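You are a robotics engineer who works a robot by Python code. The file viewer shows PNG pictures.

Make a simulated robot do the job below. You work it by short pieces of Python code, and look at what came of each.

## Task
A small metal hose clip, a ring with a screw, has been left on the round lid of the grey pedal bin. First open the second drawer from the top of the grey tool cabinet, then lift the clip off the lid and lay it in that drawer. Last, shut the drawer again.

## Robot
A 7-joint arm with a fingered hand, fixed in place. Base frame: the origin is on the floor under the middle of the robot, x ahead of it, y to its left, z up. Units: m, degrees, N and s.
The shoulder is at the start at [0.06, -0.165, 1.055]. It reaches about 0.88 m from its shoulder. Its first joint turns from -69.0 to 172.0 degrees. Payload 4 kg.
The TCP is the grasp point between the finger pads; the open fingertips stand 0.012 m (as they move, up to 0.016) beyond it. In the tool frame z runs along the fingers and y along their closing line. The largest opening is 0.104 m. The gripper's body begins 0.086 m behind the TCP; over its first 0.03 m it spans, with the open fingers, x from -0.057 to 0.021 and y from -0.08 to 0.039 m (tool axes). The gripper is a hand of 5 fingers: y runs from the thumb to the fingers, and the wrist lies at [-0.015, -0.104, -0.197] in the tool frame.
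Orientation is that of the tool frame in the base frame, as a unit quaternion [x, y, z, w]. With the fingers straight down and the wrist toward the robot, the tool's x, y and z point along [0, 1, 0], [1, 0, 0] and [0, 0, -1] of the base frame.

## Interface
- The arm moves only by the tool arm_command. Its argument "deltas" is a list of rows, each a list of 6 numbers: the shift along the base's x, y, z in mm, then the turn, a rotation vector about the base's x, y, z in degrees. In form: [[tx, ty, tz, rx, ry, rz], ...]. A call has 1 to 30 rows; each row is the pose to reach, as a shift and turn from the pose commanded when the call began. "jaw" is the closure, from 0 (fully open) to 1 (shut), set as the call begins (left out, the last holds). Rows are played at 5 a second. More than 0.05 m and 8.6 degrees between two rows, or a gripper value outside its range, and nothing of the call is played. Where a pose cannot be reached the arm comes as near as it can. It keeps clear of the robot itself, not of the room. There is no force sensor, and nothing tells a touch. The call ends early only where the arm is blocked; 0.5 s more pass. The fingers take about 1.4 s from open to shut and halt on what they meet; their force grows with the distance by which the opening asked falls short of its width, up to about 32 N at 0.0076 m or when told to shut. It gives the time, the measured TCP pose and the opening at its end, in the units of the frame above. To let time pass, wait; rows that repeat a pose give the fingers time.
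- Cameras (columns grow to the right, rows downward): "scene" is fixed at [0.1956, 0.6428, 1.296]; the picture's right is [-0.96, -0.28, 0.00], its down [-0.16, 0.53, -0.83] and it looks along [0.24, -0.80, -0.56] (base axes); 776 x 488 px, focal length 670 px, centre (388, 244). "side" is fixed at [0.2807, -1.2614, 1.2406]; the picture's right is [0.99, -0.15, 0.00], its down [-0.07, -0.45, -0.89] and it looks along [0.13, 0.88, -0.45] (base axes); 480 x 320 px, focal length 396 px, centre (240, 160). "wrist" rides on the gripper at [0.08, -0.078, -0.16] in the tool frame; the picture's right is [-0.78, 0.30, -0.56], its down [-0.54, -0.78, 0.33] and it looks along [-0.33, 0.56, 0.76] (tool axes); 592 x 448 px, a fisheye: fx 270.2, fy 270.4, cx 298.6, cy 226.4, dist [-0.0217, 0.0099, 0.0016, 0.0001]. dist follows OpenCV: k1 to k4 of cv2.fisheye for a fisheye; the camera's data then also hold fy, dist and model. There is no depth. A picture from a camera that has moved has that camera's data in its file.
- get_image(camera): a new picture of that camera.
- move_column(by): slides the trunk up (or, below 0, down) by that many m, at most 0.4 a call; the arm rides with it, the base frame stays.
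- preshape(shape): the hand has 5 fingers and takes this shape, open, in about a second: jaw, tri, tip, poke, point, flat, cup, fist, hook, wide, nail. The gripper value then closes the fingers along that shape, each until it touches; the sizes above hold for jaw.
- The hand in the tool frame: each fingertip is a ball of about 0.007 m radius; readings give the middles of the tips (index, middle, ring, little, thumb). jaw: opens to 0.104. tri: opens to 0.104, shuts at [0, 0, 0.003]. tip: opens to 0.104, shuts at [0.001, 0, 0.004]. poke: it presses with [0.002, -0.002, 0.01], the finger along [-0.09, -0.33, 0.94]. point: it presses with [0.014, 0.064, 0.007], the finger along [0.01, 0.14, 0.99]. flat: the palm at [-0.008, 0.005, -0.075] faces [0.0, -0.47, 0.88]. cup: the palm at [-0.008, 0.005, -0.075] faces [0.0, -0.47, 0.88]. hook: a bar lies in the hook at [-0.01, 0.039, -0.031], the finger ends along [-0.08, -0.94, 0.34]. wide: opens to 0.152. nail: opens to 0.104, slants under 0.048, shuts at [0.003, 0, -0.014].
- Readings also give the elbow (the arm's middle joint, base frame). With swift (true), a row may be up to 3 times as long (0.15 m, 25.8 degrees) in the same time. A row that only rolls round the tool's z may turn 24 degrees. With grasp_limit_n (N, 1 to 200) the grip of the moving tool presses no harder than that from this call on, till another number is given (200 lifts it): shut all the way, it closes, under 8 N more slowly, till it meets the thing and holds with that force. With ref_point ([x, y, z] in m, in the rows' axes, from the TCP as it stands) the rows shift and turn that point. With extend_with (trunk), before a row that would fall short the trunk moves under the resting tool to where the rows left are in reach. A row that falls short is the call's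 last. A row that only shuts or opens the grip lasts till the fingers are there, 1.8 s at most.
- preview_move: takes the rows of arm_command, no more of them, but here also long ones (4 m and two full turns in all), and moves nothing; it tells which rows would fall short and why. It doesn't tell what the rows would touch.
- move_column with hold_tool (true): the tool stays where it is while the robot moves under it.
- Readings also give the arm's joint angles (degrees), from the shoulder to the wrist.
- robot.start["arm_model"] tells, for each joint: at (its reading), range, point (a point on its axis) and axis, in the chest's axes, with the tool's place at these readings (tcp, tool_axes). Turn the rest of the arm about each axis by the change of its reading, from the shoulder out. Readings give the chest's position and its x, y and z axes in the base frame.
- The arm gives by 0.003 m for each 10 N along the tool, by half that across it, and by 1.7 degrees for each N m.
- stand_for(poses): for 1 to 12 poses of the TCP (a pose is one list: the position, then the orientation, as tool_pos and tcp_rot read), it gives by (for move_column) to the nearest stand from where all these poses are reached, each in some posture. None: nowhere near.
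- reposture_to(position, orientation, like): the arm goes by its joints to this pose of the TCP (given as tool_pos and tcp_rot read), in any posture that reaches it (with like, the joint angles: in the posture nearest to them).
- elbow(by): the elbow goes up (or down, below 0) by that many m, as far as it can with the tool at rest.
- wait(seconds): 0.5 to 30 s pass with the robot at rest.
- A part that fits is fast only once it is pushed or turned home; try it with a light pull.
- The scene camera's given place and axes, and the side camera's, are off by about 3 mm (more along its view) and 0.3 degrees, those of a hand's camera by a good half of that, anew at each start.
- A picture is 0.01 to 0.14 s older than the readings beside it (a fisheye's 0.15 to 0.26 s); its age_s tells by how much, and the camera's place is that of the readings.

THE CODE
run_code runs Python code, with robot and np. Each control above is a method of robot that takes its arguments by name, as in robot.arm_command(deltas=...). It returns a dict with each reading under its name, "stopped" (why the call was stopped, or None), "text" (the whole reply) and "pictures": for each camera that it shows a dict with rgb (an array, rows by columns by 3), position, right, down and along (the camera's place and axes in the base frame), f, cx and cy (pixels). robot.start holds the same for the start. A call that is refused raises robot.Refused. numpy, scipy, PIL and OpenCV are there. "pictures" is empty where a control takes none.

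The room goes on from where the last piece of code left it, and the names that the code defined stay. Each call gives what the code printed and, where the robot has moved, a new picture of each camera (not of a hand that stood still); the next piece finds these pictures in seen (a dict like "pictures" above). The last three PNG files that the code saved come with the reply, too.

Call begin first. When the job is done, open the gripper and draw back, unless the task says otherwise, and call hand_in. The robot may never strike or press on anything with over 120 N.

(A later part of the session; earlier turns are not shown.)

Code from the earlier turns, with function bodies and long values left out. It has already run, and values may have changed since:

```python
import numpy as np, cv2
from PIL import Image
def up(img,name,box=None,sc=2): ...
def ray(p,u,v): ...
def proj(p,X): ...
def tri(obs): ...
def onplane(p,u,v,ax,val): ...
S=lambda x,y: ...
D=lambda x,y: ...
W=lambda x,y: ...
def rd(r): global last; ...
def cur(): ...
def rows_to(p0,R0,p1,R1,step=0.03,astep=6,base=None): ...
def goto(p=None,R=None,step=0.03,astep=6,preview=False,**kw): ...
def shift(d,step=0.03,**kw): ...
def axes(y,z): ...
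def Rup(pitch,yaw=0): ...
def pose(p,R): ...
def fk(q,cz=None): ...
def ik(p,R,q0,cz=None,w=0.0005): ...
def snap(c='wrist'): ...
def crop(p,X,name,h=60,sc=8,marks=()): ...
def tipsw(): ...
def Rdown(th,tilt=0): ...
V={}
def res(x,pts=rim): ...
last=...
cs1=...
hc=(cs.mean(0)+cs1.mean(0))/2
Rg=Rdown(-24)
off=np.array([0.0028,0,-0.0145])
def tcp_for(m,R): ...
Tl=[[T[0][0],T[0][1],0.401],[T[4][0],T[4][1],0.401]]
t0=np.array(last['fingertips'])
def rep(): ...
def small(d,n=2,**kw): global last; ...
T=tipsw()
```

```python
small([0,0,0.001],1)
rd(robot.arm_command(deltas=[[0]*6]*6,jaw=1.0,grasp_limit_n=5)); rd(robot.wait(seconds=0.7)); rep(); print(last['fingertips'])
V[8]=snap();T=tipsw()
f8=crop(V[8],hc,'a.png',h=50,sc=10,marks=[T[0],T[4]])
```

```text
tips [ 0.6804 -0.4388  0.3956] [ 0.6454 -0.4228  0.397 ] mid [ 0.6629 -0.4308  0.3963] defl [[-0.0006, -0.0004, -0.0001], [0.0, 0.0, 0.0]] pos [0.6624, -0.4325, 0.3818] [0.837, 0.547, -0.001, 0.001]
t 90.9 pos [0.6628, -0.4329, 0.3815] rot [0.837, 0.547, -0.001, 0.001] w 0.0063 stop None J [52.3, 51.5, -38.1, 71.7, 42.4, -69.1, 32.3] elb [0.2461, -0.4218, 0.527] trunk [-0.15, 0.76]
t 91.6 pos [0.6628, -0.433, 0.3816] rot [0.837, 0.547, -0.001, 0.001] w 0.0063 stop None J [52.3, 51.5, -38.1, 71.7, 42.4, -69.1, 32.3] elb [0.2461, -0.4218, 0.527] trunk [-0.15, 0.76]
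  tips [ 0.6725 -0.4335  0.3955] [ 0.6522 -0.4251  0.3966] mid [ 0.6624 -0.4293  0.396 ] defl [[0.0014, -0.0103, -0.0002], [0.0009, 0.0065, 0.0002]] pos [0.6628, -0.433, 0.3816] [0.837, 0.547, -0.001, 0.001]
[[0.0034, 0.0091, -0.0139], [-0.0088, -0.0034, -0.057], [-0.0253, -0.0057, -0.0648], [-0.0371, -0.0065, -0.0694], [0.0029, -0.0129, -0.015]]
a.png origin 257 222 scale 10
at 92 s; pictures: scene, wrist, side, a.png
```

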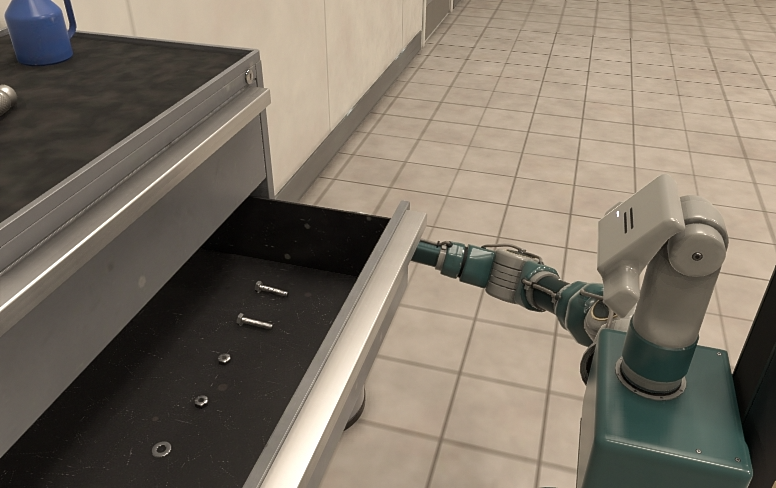

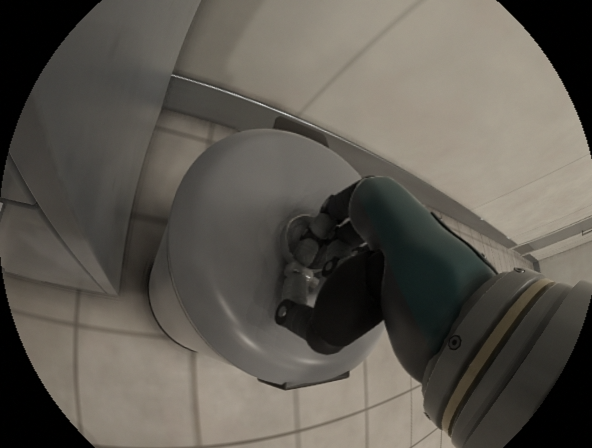

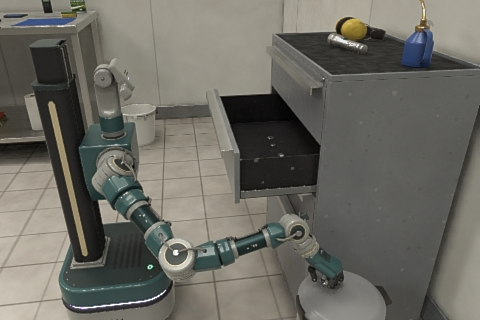

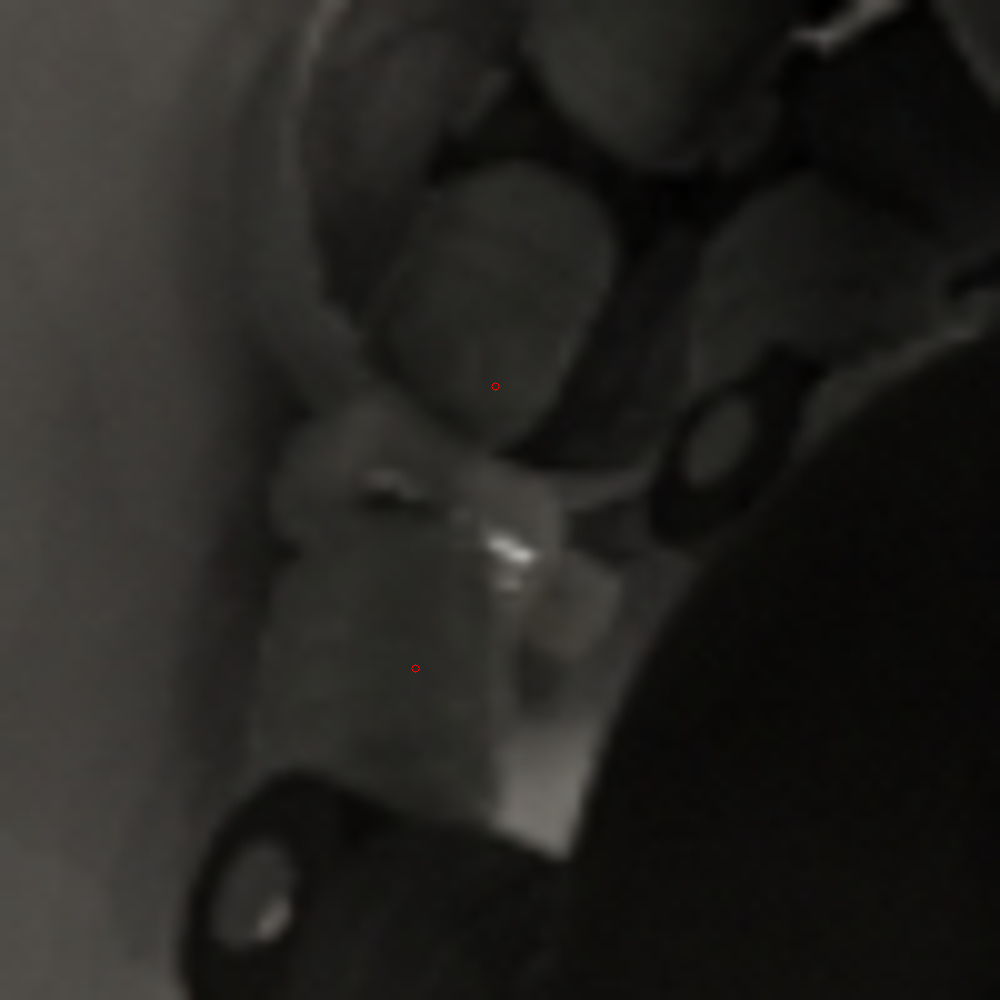

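```python
shift([0,0,0.025],step=0.005); rd(robot.wait(seconds=1.0)); print(last['fingertips'])
def hand(name='a.png'):
    p=snap(); a=p['rgb'][190:320,240:370].astype(float); a=(np.clip(a/160,0,1)**0.7*255).astype(np.uint8)
    Image.fromarray(cv2.resize(a,None,fx=7,fy=7,interpolation=cv2.INTER_CUBIC)).save(name); return p
hand()
sd=snap('side'); up(sd['rgb'],'b.png',(280,230,400,320),8)
```

```text
t 93.0 pos [0.6629, -0.4324, 0.4058] rot [0.837, 0.547, -0.001, 0.0] w 0.0063 stop None J [54.5, 51.8, -37.6, 72.7, 42.8, -72.2, 31.8] elb [0.2456, -0.425, 0.5383] trunk [-0.15, 0.76]
t 94.0 pos [0.6629, -0.4326, 0.4057] rot [0.837, 0.547, -0.001, 0.0] w 0.0063 stop None J [54.4, 51.8, -37.6, 72.7, 42.9, -72.1, 31.8] elb [0.2456, -0.425, 0.5383] trunk [-0.15, 0.76]
[[0.0038, 0.0089, -0.0126], [-0.0088, -0.0034, -0.057], [-0.0253, -0.0057, -0.0648], [-0.0371, -0.0065, -0.0694], [0.0029, -0.0129, -0.015]]
at 94 s; pictures: scene, wrist, side, a.png, b.png
```

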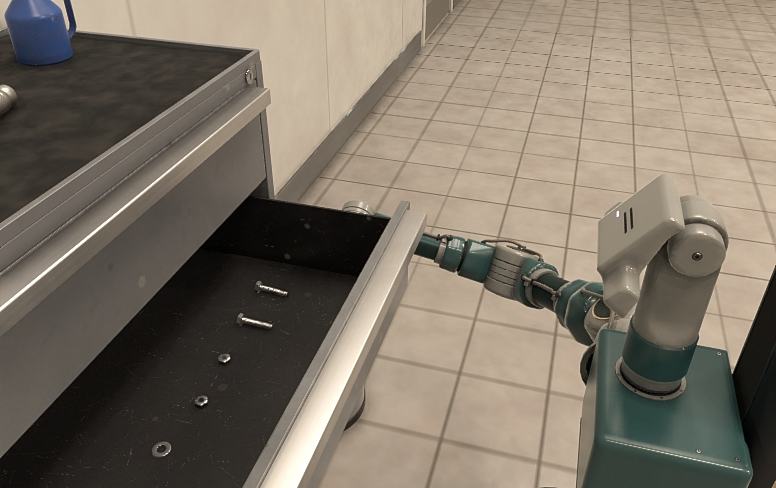

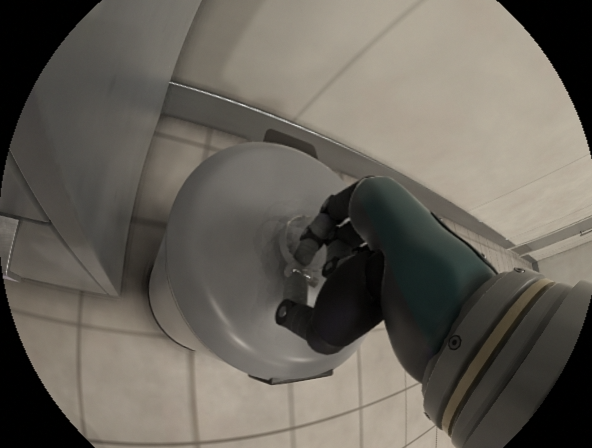

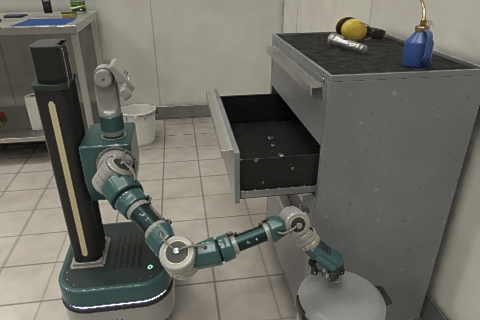

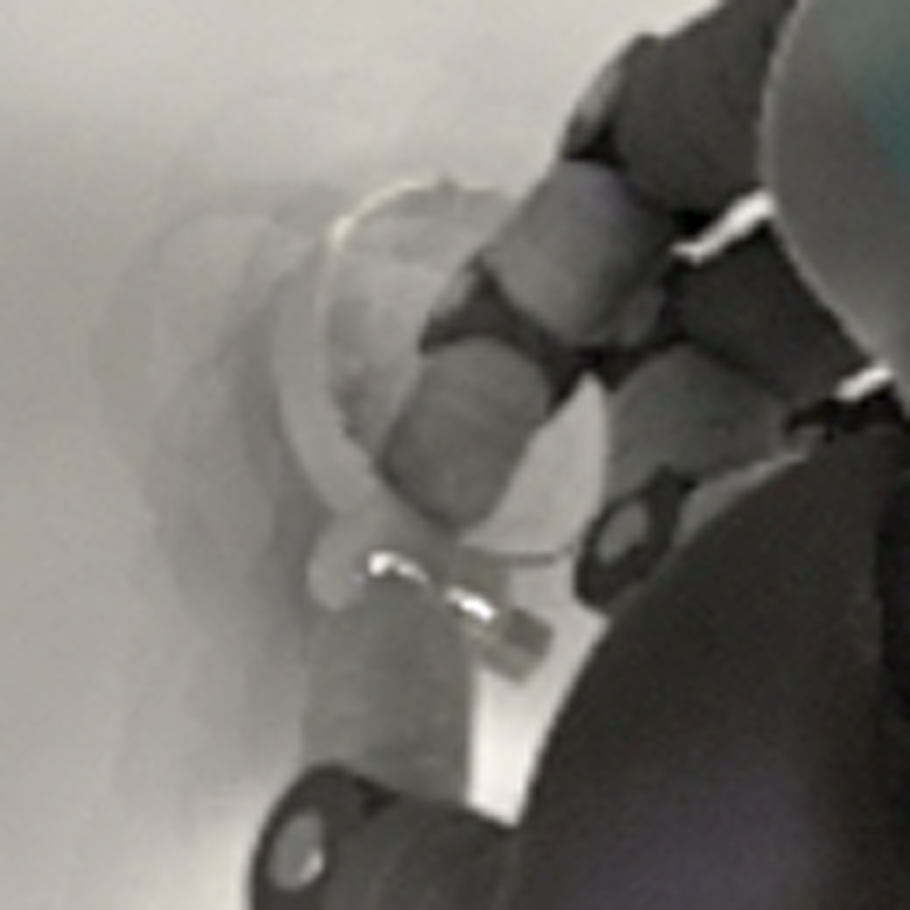

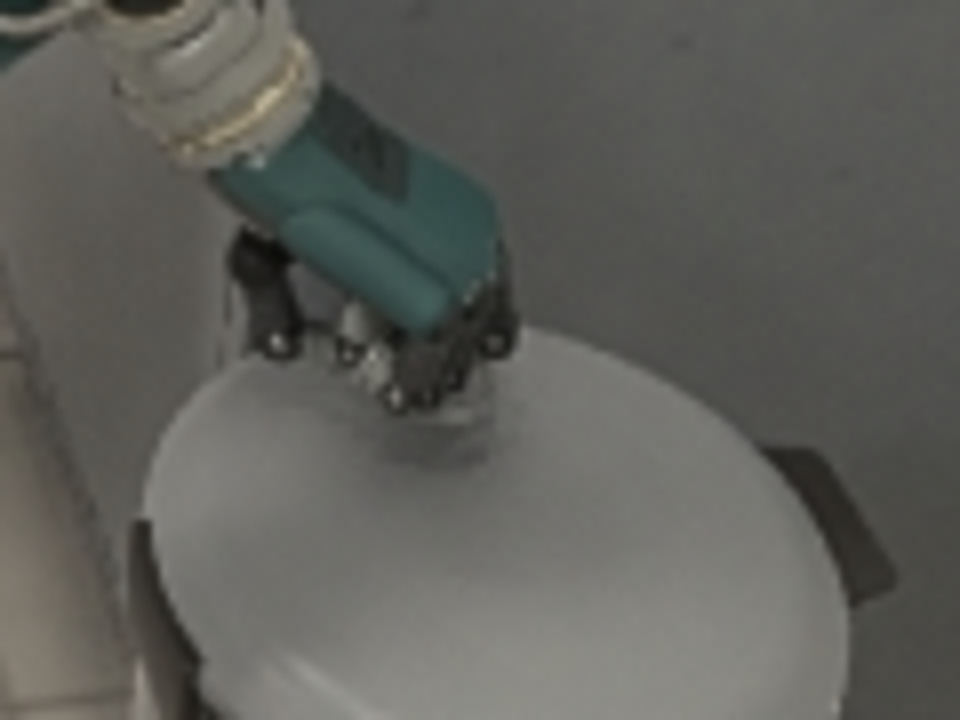

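```python
shift([0,0,0.04],step=0.008)
goto([0.60,-0.47,0.48],Rdown(-10),step=0.012,astep=3)
print(fk(last['joint angles'])[2].round(3))
hand('a.png')
if last['gripper_width']>0.004:
    rd(robot.move_column(by=0.4))
    hand('b.png')
print(fk(last['joint angles'])[2].round(3))
```

```text
t 95.5 pos [0.6633, -0.4326, 0.4459] rot [0.837, 0.547, -0.001, 0.0] w 0.0063 stop None J [58.4, 52.0, -36.7, 73.4, 43.7, -76.9, 30.4] elb [0.2535, -0.4268, 0.5516] trunk [-0.15, 0.76]
t 97.4 pos [0.6002, -0.4717, 0.4802] rot [0.767, 0.642, 0.0, 0.0] w 0.0063 stop None J [51.5, 65.1, -30.2, 81.4, 60.9, -74.2, 14.1] elb [0.191, -0.4707, 0.5752] trunk [-0.15, 0.76]
[[ 0.059 -0.094  0.656]
 [ 0.059 -0.164  0.656]
 [ 0.092 -0.257  0.629]
 [ 0.189 -0.468  0.574]
 [ 0.288 -0.479  0.604]
 [ 0.492 -0.463  0.679]
 [ 0.524 -0.469  0.636]]
t 103.2 pos [0.6014, -0.4714, 0.8781] rot [0.767, 0.642, 0.0, 0.0] w 0.0064 stop None J [51.9, 65.2, -30.7, 81.5, 61.0, -74.3, 14.4] elb [0.1921, -0.47, 0.9747] trunk [-0.55, 0.36]
[[ 0.062 -0.095  1.054]
 [ 0.061 -0.165  1.054]
 [ 0.095 -0.258  1.028]
 [ 0.192 -0.47   0.974]
 [ 0.291 -0.48   1.003]
 [ 0.495 -0.463  1.079]
 [ 0.527 -0.469  1.035]]
at 103 s; pictures: scene, wrist, side, a.png, b.png
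```

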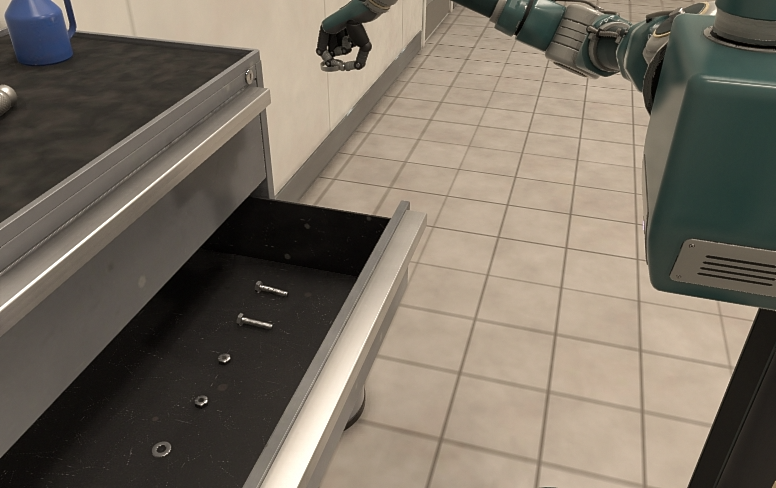

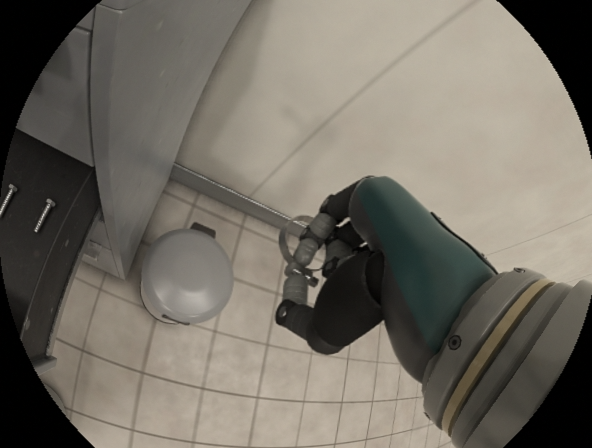

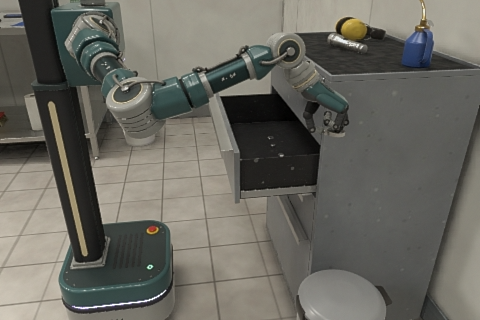

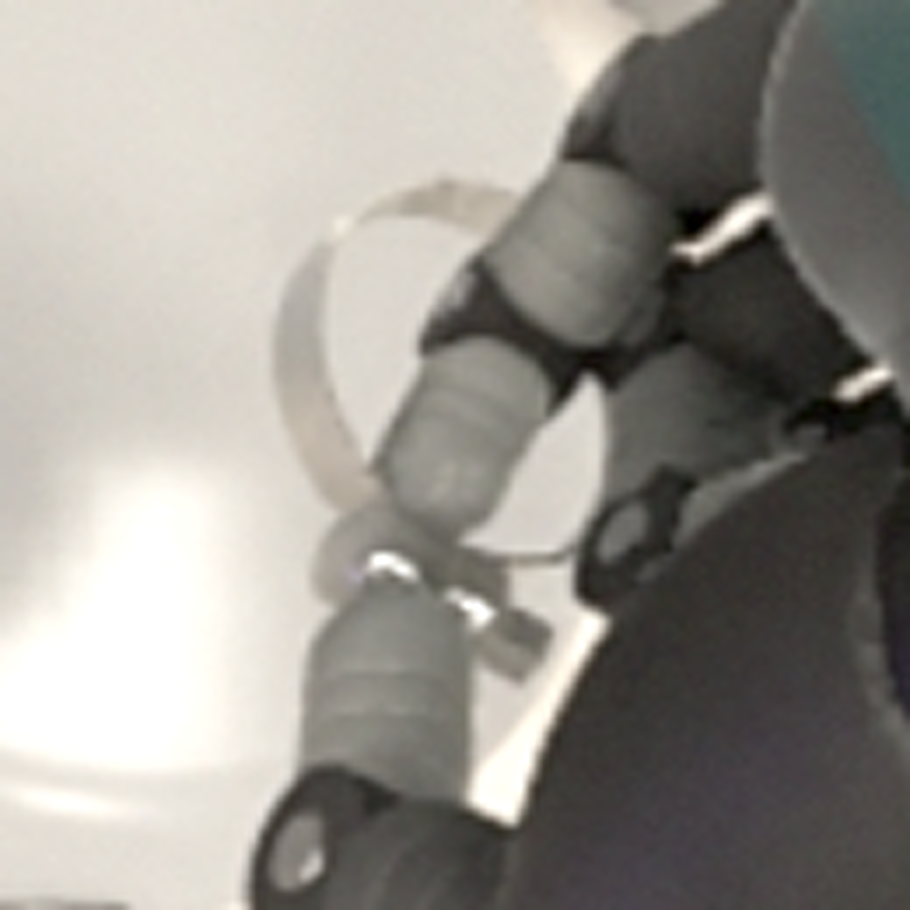

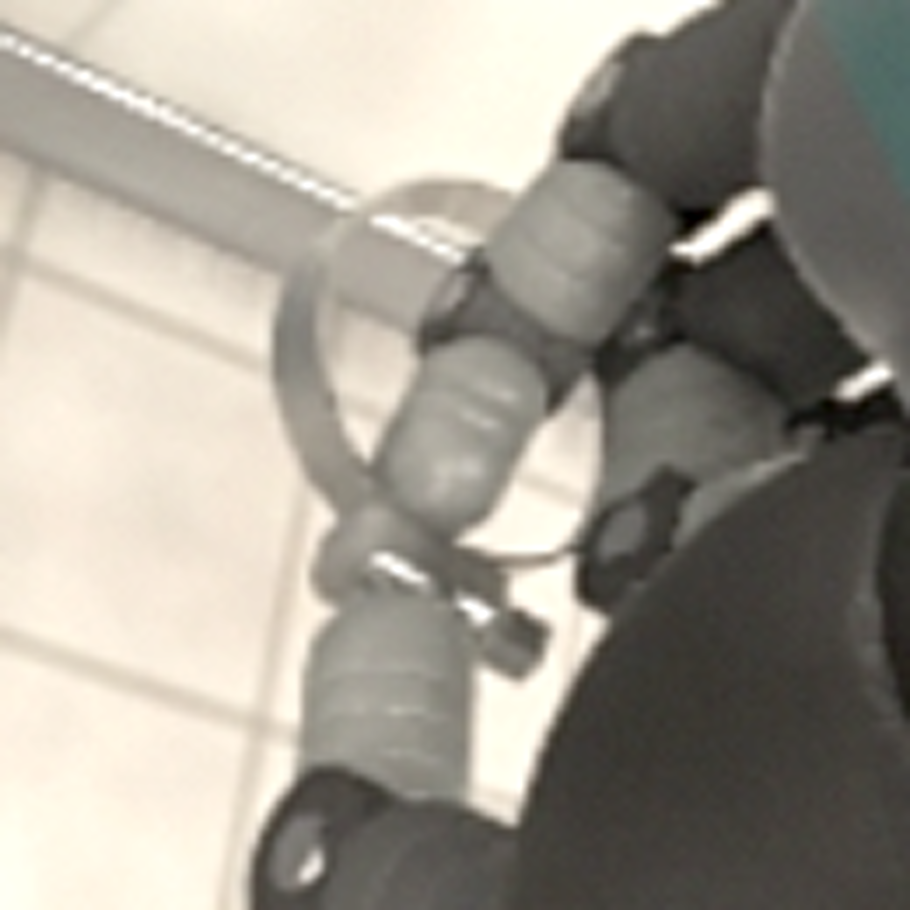

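```python
P2=dict(seen)
sc,sd,wr_=P2['scene'],P2['side'],P2['wrist']
print('bolt1 head',tri([(sc,258,287),(wr_,52,203)]),'tip',tri([(sc,286,293),(wr_,37,231)]))
print('bolt2 head',tri([(sc,240,319),(wr_,13,189)]))
for n,uv in dict(b1h=(258,287),b1t=(286,293),b2h=(240,319),b2t=(271,326),n1=(224,358),n2=(201,401),w=(162,449)).items(): print(n,onplane(sc,uv[0]+5,uv[1],2,0.605))
print('front panel top corners',onplane(sc,403+5,202,2,0.755),onplane(sc,410+5,203,2,0.755),onplane(sc,426+5,214,2,0.753))
q0=np.array(last['joint angles'])
for th in (45,60,75,90):
  for tg in ([0.53,0.0,0.60],[0.53,-0.08,0.60],[0.55,0.17,0.60]):
    q,e=ik(np.array(tg),Rdown(th),q0); pp=fk(q)[2]
    print(th,tg,q.round(0),round(e,3),'elb',pp[3].round(2),'wr',pp[5].round(2),pp[6].round(2))
```

```text
bolt1 head (array([ 0.6622, -0.1648,  0.5985]), [3.3, 3.3]) tip (array([ 0.6092, -0.1635,  0.5985]), [3.9, 3.9])
bolt2 head (array([ 0.6501, -0.0769,  0.6013]), [4.2, 4.2])
b1h [ 0.6534 -0.1602  0.605 ]
b1t [ 0.6015 -0.1585  0.605 ]
b2h [ 0.6449 -0.0761  0.605 ]
b2t [ 0.5907 -0.0745  0.605 ]
n1 [0.6273 0.0111 0.605 ]
n2 [0.6176 0.0964 0.605 ]
w [0.6246 0.1831 0.605 ]
front panel top corners [ 0.4281 -0.2553  0.755 ] [ 0.4166 -0.2555  0.755 ] [ 0.3849 -0.2331  0.753 ]
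45 [0.53, 0.0, 0.6] [ 35.  29. -57.  92.  41. -53.   4.] 0.0 elb [ 0.24 -0.32  0.81] wr [ 0.47 -0.08  0.8 ] [ 0.49 -0.06  0.75]
45 [0.53, -0.08, 0.6] [ 32.  39. -53.  94.  51. -50.  -4.] 0.0 elb [ 0.22 -0.37  0.83] wr [ 0.47 -0.16  0.8 ] [ 0.49 -0.14  0.75]
45 [0.55, 0.17, 0.6] [ 42.   4. -63.  72.  31. -55.  13.] 0.0 elb [ 0.3  -0.17  0.81] wr [0.49 0.09 0.8 ] [0.51 0.11 0.75]
60 [0.53, 0.0, 0.6] [ 37.  29. -57.  87.  57. -53. -18.] 0.0 elb [ 0.26 -0.32  0.82] wr [ 0.49 -0.1   0.8 ] [ 0.51 -0.07  0.75]
60 [0.53, -0.08, 0.6] [ 34.  37. -51.  89.  66. -53. -29.] 0.0 elb [ 0.23 -0.36  0.83] wr [ 0.49 -0.18  0.8 ] [ 0.51 -0.15  0.75]
60 [0.55, 0.17, 0.6] [ 45.   5. -63.  68.  46. -52.  -9.] 0.0 elb [ 0.31 -0.17  0.82] wr [0.51 0.07 0.8 ] [0.53 0.1  0.75]
75 [0.53, 0.0, 0.6] [ 39.  26. -54.  81.  69. -59. -41.] 0.0 elb [ 0.27 -0.3   0.82] wr [ 0.52 -0.1   0.8 ] [ 0.53 -0.07  0.75]
75 [0.53, -0.08, 0.6] [ 35.  34. -48.  82.  75. -62. -50.] 0.0 elb [ 0.24 -0.34  0.82] wr [ 0.52 -0.18  0.8 ] [ 0.53 -0.15  0.75]
75 [0.55, 0.17, 0.6] [ 46.   3. -60.  61.  59. -55. -34.] 0.0 elb [ 0.31 -0.16  0.83] wr [0.54 0.07 0.8 ] [0.55 0.1  0.75]
90 [0.53, 0.0, 0.6] [ 40.  23. -51.  74.  75. -68. -61.] 0.0 elb [ 0.28 -0.28  0.82] wr [ 0.54 -0.1   0.8 ] [ 0.54 -0.07  0.75]
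90 [0.53, -0.08, 0.6] [ 38.  30. -46.  75.  80. -72. -68.] 0.0 elb [ 0.26 -0.32  0.82] wr [ 0.54 -0.18  0.8 ] [ 0.54 -0.15  0.75]
90 [0.55, 0.17, 0.6] [ 48.  -2. -55.  52.  67. -63. -56.] 0.0 elb [ 0.32 -0.14  0.83] wr [0.56 0.07 0.8 ] [0.56 0.1  0.75]
at 103 s; pictures: none, as the robot has not moved
```

```python
goto([0.53,-0.42,0.85],Rdown(5),step=0.015,astep=3)
rd(robot.move_column(by=0.11,hold_tool=True))
print(robot.stand_for(poses=[pose([0.56,0.04,0.585],Rdown(90)),pose([0.53,0.0,0.85],Rdown(90))])['text'])
goto([0.525,-0.12,0.85],Rdown(60),step=0.018,astep=3.5)
goto([0.53,0.02,0.82],Rdown(90),step=0.015,astep=3)
print(fk(last['joint angles'])[2].round(3))
hand('a.png')
p,R=cur()
rows=[[float(x) for x in [*((np.array(w)-p)*1000),0,0,0]] for w in ([0.535,0.03,0.68],[0.56,0.03,0.63],[0.56,0.03,0.585])]
print(robot.preview_move(deltas=rows)['text'])
```

```text
t 105.1 pos [0.5303, -0.418, 0.8517] rot [0.677, 0.736, 0.001, 0.0] w 0.0064 stop None J [33.8, 79.6, -26.8, 99.7, 76.1, -62.1, 10.7] elb [0.1141, -0.4994, 1.0055] trunk [-0.55, 0.36]
t 107.1 pos [0.5305, -0.4187, 0.8509] rot [0.677, 0.736, 0.001, -0.002] w 0.0064 stop None J [23.9, 76.5, -32.0, 96.3, 69.9, -47.5, 11.6] elb [0.1115, -0.4933, 1.0868] trunk [-0.66, 0.25]
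by: -0.3
t 111.6 pos [0.5263, -0.1192, 0.8476] rot [0.258, 0.966, 0.004, 0.002] w 0.0062 stop None J [41.5, 47.5, -44.9, 103.3, 73.8, -65.9, -21.5] elb [0.2292, -0.404, 0.9938] trunk [-0.66, 0.25]
t 114.1 pos [0.5293, 0.0197, 0.8232] rot [-0.001, 1.0, -0.002, 0.0] w 0.0062 stop None J [50.5, 25.7, -54.4, 86.4, 79.0, -74.3, -45.6] elb [0.3071, -0.2986, 0.9747] trunk [-0.66, 0.25]
[[ 0.061 -0.094  1.164]
 [ 0.061 -0.164  1.165]
 [ 0.132 -0.208  1.106]
 [ 0.31  -0.297  0.974]
 [ 0.393 -0.234  0.982]
 [ 0.542 -0.081  1.022]
 [ 0.542 -0.048  0.978]]
every row is in reach
fingertips at the last pose, as now bent (base frame): [[0.555, 0.039, 0.599], [0.568, 0.028, 0.642], [0.584, 0.026, 0.649], [0.596, 0.025, 0.654], [0.556, 0.017, 0.6]]
at 114 s; pictures: scene, wrist, side, a.png
```

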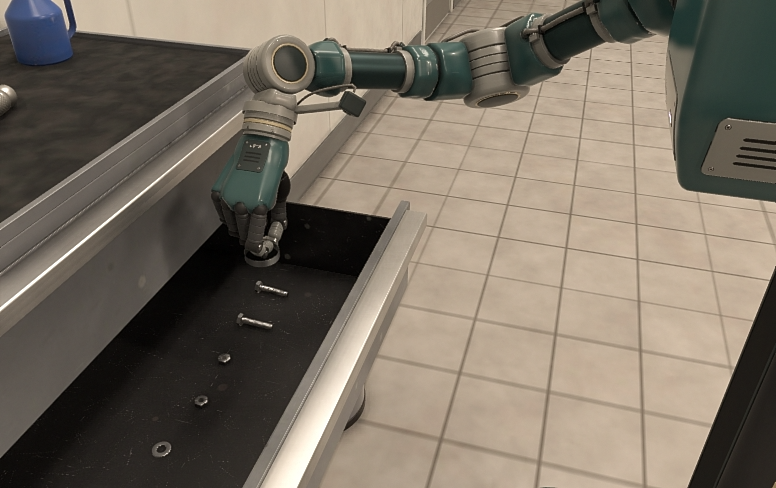

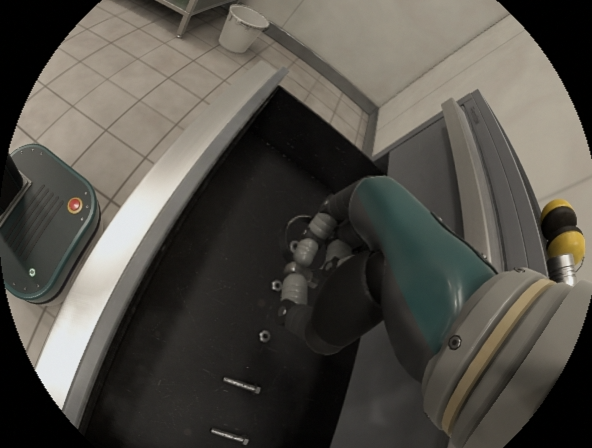

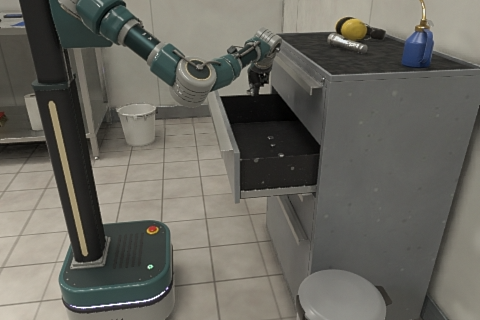

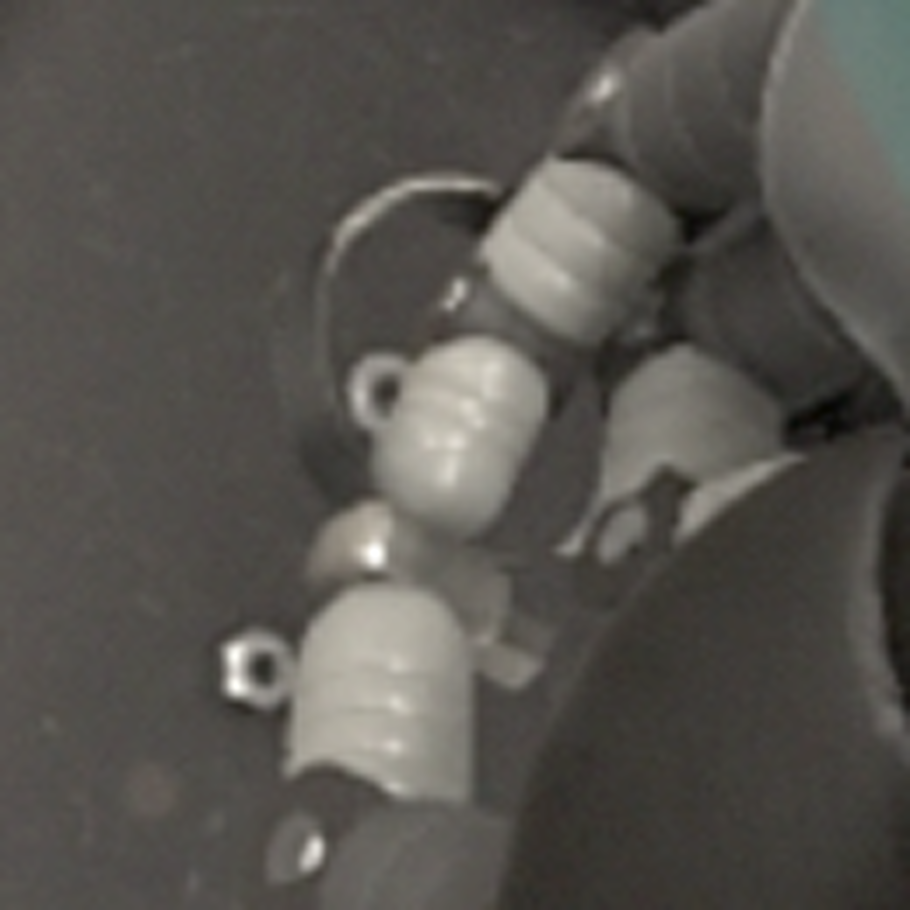

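```python
V[10]=seen['wrist']
goto([0.535,0.03,0.68],Rdown(90),step=0.012); rd(robot.wait(seconds=0.5))
print(fk(last['joint angles'])[2].round(3))
V[11]=snap()
up(V[10]['rgb'],'a.png',(160,220,360,448),4); up(V[11]['rgb'],'b.png',(160,120,420,448),3)
```

```text
t 116.9 pos [0.5333, 0.0302, 0.68] rot [-0.001, 1.0, -0.001, 0.0] w 0.0062 stop None J [42.3, 18.3, -57.0, 67.3, 76.0, -62.8, -61.8] elb [0.2887, -0.2565, 0.9269] trunk [-0.66, 0.25]
t 117.4 pos [0.5345, 0.0313, 0.6796] rot [-0.001, 1.0, -0.001, 0.0] w 0.0062 stop None J [42.9, 18.5, -58.2, 67.0, 77.0, -62.0, -61.8] elb [0.2888, -0.2571, 0.931] trunk [-0.66, 0.25]
[[ 0.061 -0.094  1.165]
 [ 0.061 -0.164  1.165]
 [ 0.127 -0.196  1.094]
 [ 0.292 -0.256  0.932]
 [ 0.379 -0.205  0.905]
 [ 0.548 -0.07   0.878]
 [ 0.548 -0.037  0.834]]
at 117 s; pictures: scene, wrist, side, a.png, b.png
```

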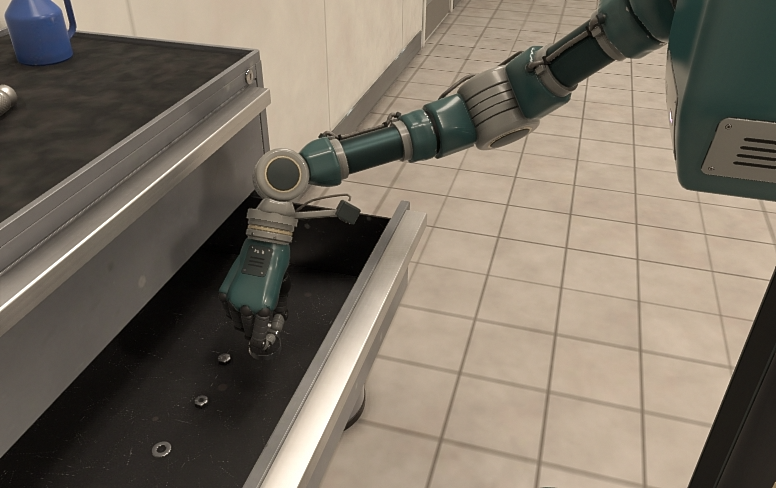

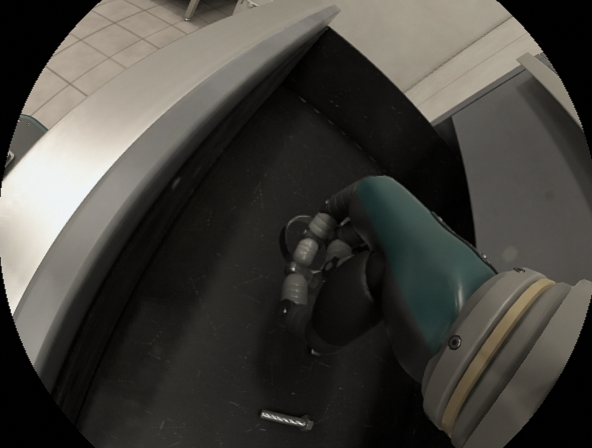

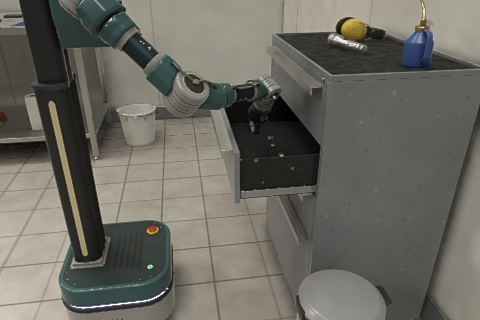

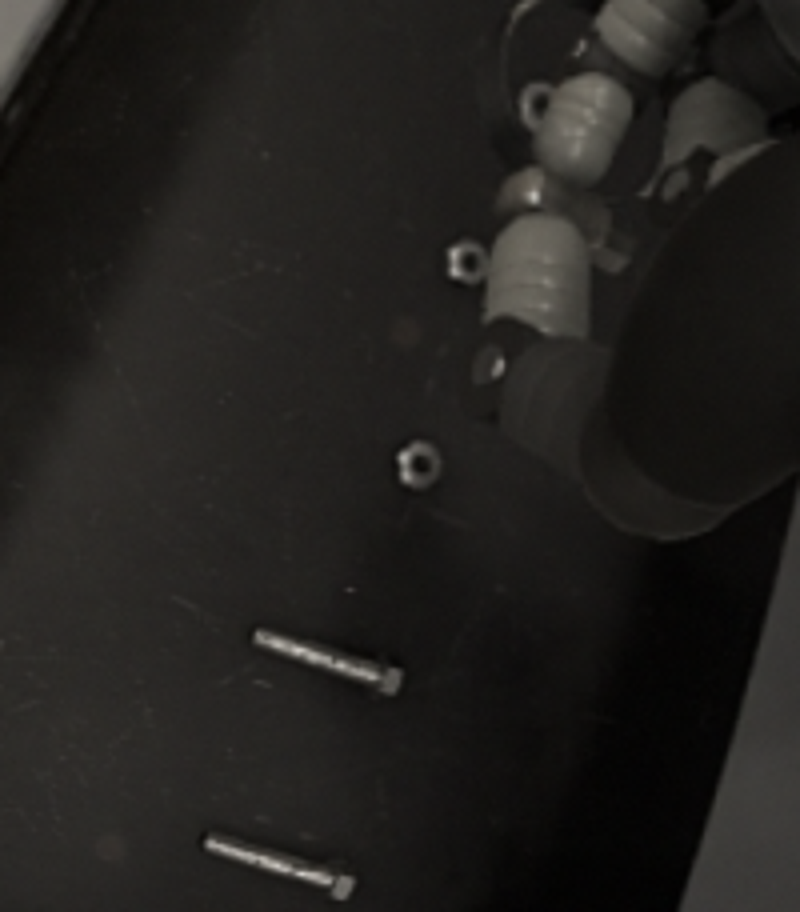

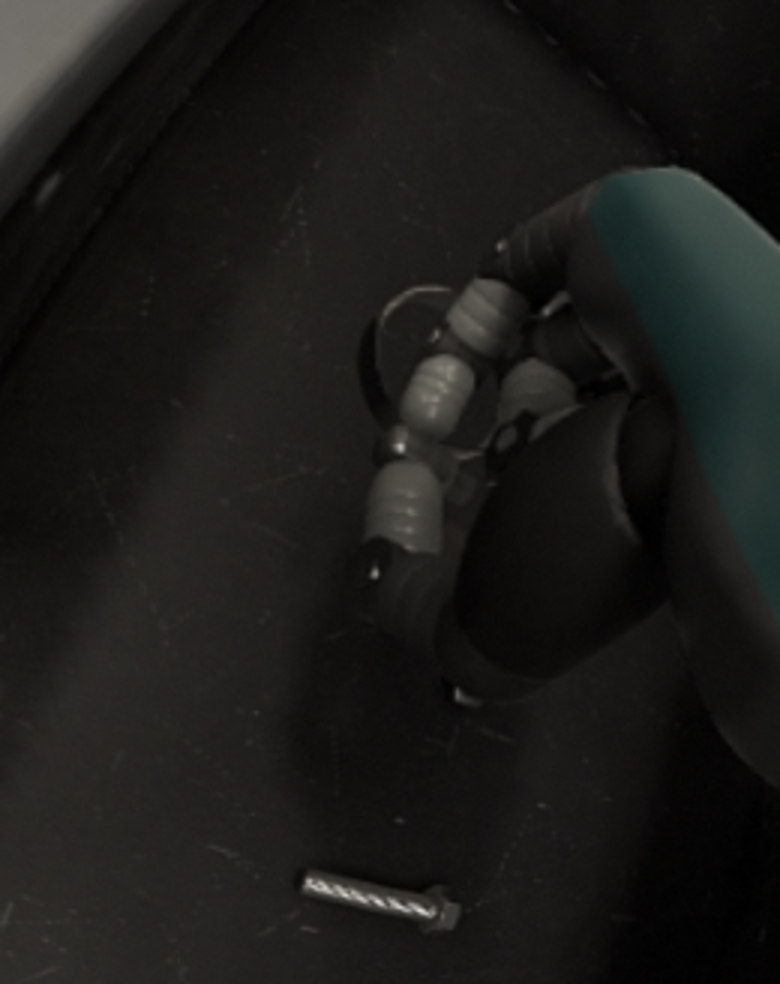

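```python
A=lambda x,y:(V[10],160+x/4-.5,220+y/4-.5); B=lambda x,y:(V[11],160+x/3-.5,120+y/3-.5)
print('bolt tip',tri([A(255,636),B(302,882)]),'with scene',tri([A(255,636),B(302,882),(sc,271+5,326)]))
print('bolt head',tri([A(402,683),B(460,916)]))
print('speck',tri([A(350,590),B(400,821)]))
print('scratch',tri([A(185,604),B(222,853)]))
print('inner edge',onplane(V[11],130,243,2,0.755),onplane(V[11],200,143,2,0.755),onplane(V[11],60,360,2,0.755))
goto([0.558,0.03,0.635],Rdown(90),step=0.01)
goto([0.56,0.03,0.612],Rdown(90),step=0.006); rd(robot.wait(seconds=0.5))
print(fk(last['joint angles'])[2].round(3))
V[12]=hand('a.png')
```

```text
bolt tip (array([ 0.5936, -0.0756,  0.6014]), [2.4, 2.4]) with scene (array([ 0.5919, -0.0754,  0.6042]), [2.6, 2.2, 0.7])
bolt head (array([ 0.6492, -0.0729,  0.614 ]), [2.5, 2.5])
speck (array([ 0.6251, -0.0452,  0.5952]), [2.2, 2.2])
scratch (array([ 0.566 , -0.0746,  0.5976]), [2.4, 2.4])
inner edge [ 0.4416 -0.0256  0.755 ] [0.4401 0.0222 0.755 ] [ 0.4393 -0.0687  0.755 ]
t 119.1 pos [0.5562, 0.03, 0.6338] rot [0.002, 1.0, 0.001, 0.003] w 0.0062 stop None J [43.5, 12.2, -56.7, 50.8, 79.4, -59.2, -73.4] elb [0.2991, -0.2211, 0.9271] trunk [-0.66, 0.25]
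t 120.1 pos [0.5603, 0.0295, 0.6134] rot [0.002, 1.0, 0.0, -0.003] w 0.0062 stop None J [44.0, 8.9, -55.8, 42.5, 80.8, -58.6, -79.1] elb [0.3024, -0.2003, 0.9277] trunk [-0.66, 0.25]
t 120.6 pos [0.5617, 0.0288, 0.6125] rot [-0.002, 1.0, 0.001, -0.003] w 0.0062 stop None J [44.3, 8.3, -55.7, 41.4, 81.2, -58.8, -80.2] elb [0.3027, -0.1976, 0.9313] trunk [-0.66, 0.25]
[[ 0.061 -0.093  1.165]
 [ 0.061 -0.163  1.165]
 [ 0.132 -0.178  1.093]
 [ 0.306 -0.197  0.93 ]
 [ 0.393 -0.167  0.883]
 [ 0.576 -0.073  0.811]
 [ 0.576 -0.04   0.767]]
at 121 s; pictures: scene, wrist, side, a.png
```

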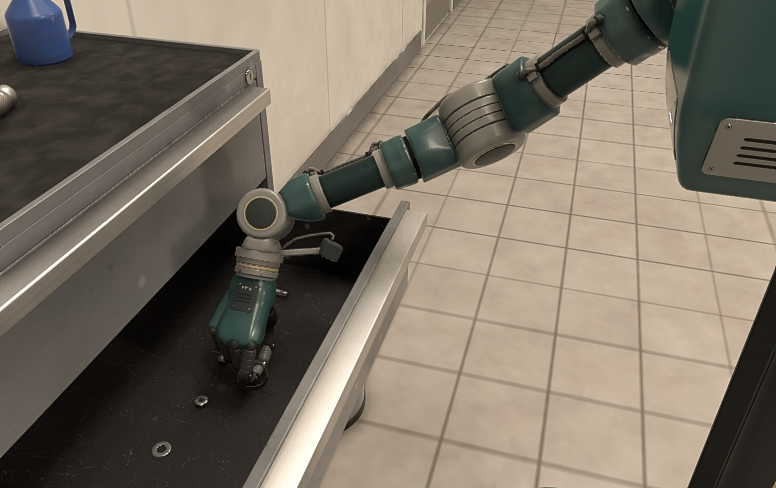

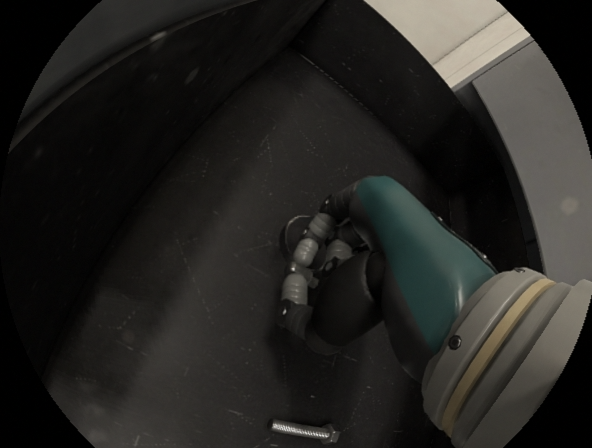

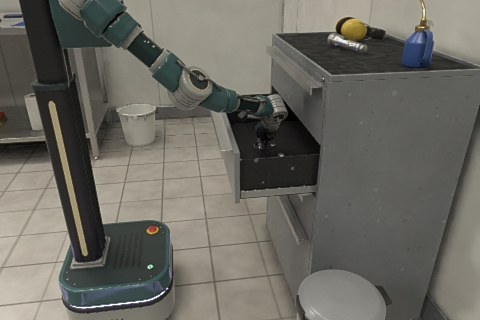

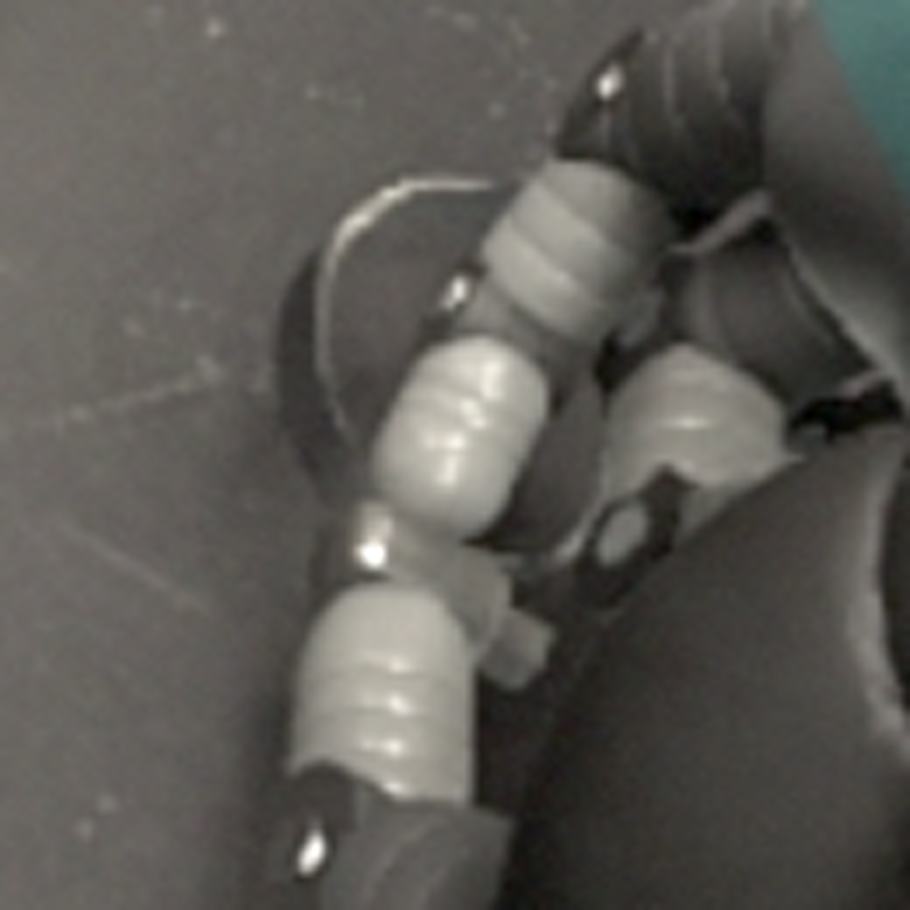

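```python
t0=np.array(last['fingertips'])
small([0.006,0,-0.004],2)
small([0,0,-0.008],3)
for i in range(7):
    small([0,0,-0.002],1)
    if np.abs(np.array(last['fingertips'])-t0)[[0,4]].max()>0.0003: break
rd(robot.wait(seconds=0.5)); rep()
V[13]=hand('a.png')
```

```text
tips [0.5628 0.0386 0.6227] [0.5645 0.0162 0.624 ] mid [0.5636 0.0274 0.6234] defl [[0.0, 0.0, 0.0], [0.0, 0.0, 0.0]] pos [0.5673, 0.0291, 0.609] [-0.002, 1.0, 0.001, -0.003]
  tips [0.5622 0.0372 0.6152] [0.5639 0.0148 0.6165] mid [0.5631 0.026  0.6158] defl [[0.0, 0.0, 0.0], [0.0, 0.0, 0.0]] pos [0.5667, 0.0277, 0.6015] [-0.002, 1.0, 0.001, -0.003]
  tips [0.562  0.0377 0.6122] [0.5637 0.0153 0.6135] mid [0.5629 0.0265 0.6128] defl [[0.0, 0.0, 0.0], [0.0, 0.0, 0.0]] pos [0.5665, 0.0282, 0.5985] [-0.002, 1.0, 0.001, -0.003]
  tips [0.5621 0.0387 0.6106] [0.5638 0.0163 0.6119] mid [0.563  0.0275 0.6113] defl [[0.0, 0.0, 0.0], [0.0, 0.0, 0.0]] pos [0.5666, 0.0292, 0.5969] [-0.002, 1.0, 0.001, -0.003]
  tips [0.5634 0.0388 0.6084] [0.5651 0.0164 0.6097] mid [0.5642 0.0276 0.6091] defl [[0.0, 0.0, 0.0], [0.0, 0.0, 0.0]] pos [0.5679, 0.0293, 0.5947] [-0.002, 1.0, 0.001, -0.003]
  tips [0.5633 0.0387 0.6076] [0.5659 0.0158 0.6089] mid [0.5646 0.0272 0.6082] defl [[0.0, 0.0, 0.0], [-0.0009, -0.0005, 0.0]] pos [0.5678, 0.0292, 0.5939] [-0.002, 1.0, 0.001, -0.003]
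t 126.1 pos [0.5677, 0.0292, 0.5937] rot [-0.002, 1.0, 0.001, -0.003] w 0.0061 stop None J [45.8, 3.9, -53.9, 30.3, 82.9, -57.9, -88.0] elb [0.3121, -0.1733, 0.9355] trunk [-0.66, 0.25]
  tips [0.5632 0.0387 0.6074] [0.5658 0.0158 0.6087] mid [0.5645 0.0272 0.608 ] defl [[0.0, 0.0, 0.0], [-0.0009, -0.0005, 0.0]] pos [0.5677, 0.0292, 0.5937] [-0.002, 1.0, 0.001, -0.003]
at 126 s; pictures: scene, wrist, side, a.png
```

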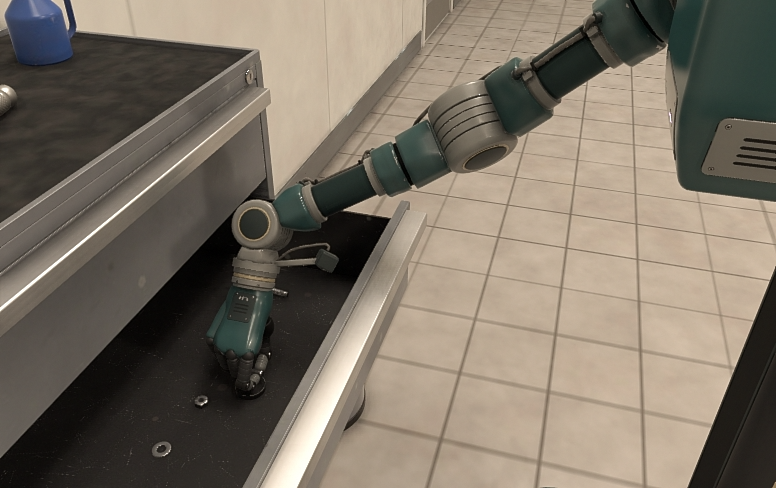

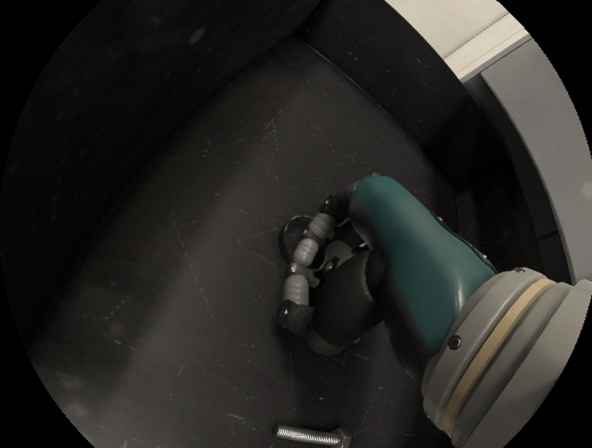

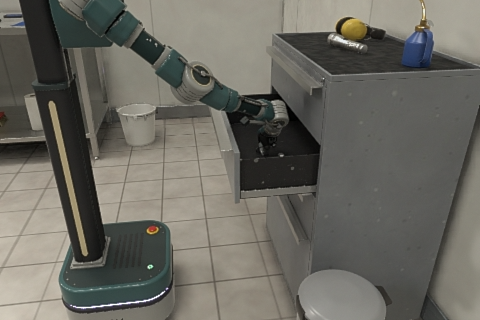

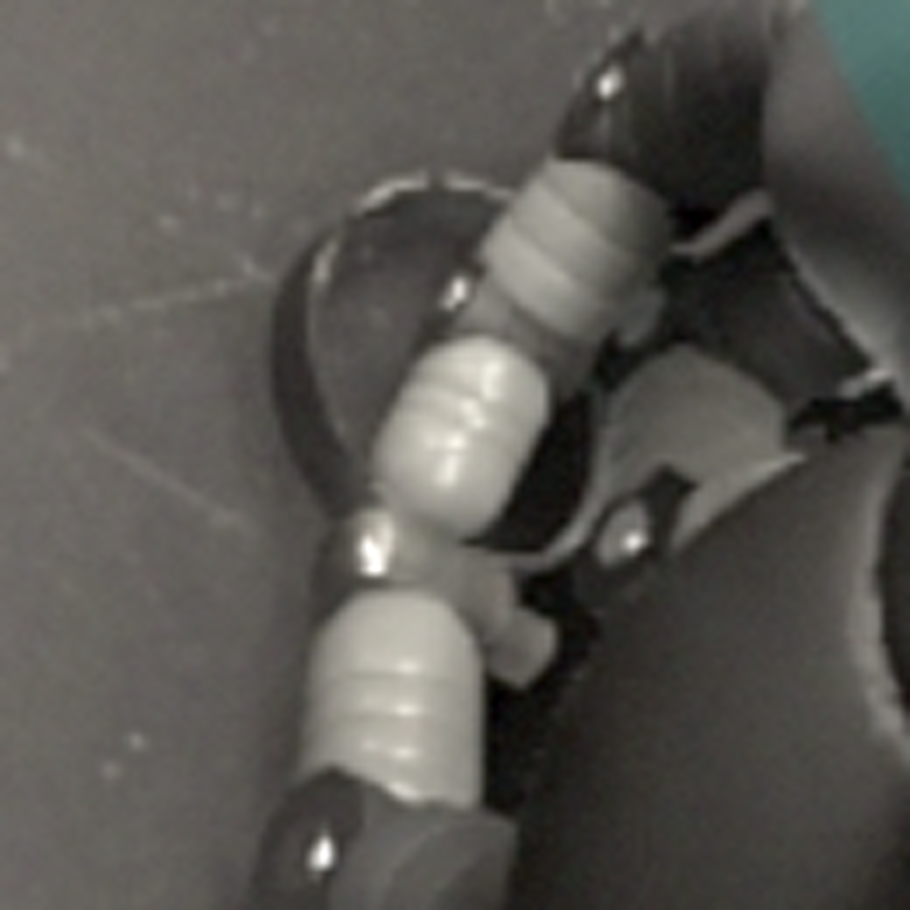

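```python
small([0,0,0.0008],1)
rd(robot.arm_command(deltas=[[0]*6]*5,jaw=0.83)); rd(robot.wait(seconds=0.6))
hand('a.png')
shift([0,0,0.03],step=0.005); rd(robot.wait(seconds=0.5))
hand('b.png')
```

```text
tips [0.563  0.0389 0.6078] [0.5656 0.016  0.6091] mid [0.5643 0.0274 0.6084] defl [[0.0, 0.0, 0.0], [-0.0009, -0.0005, 0.0]] pos [0.5675, 0.0294, 0.5941] [-0.002, 1.0, 0.001, -0.003]
t 128.8 pos [0.5678, 0.0296, 0.5944] rot [-0.002, 1.0, 0.001, -0.003] w 0.0173 stop None J [45.8, 4.0, -53.9, 30.5, 82.8, -58.0, -87.8] elb [0.3121, -0.1733, 0.9355] trunk [-0.66, 0.25]
t 129.4 pos [0.5678, 0.0295, 0.5944] rot [-0.002, 1.0, 0.001, -0.003] w 0.0173 stop None J [45.8, 4.0, -53.9, 30.5, 82.8, -58.0, -87.8] elb [0.3121, -0.1733, 0.9355] trunk [-0.66, 0.25]
t 131.2 pos [0.5661, 0.0296, 0.6235] rot [-0.002, 1.0, 0.001, -0.003] w 0.0174 stop None J [45.0, 8.5, -54.9, 42.3, 80.4, -60.1, -79.2] elb [0.3098, -0.1994, 0.935] trunk [-0.66, 0.25]
t 131.7 pos [0.5658, 0.0292, 0.6231] rot [-0.002, 1.0, 0.001, -0.003] w 0.0174 stop None J [44.9, 8.5, -54.9, 42.3, 80.4, -60.1, -79.2] elb [0.3082, -0.201, 0.9331] trunk [-0.66, 0.25]
at 132 s; pictures: scene, wrist, side, a.png, b.png
```

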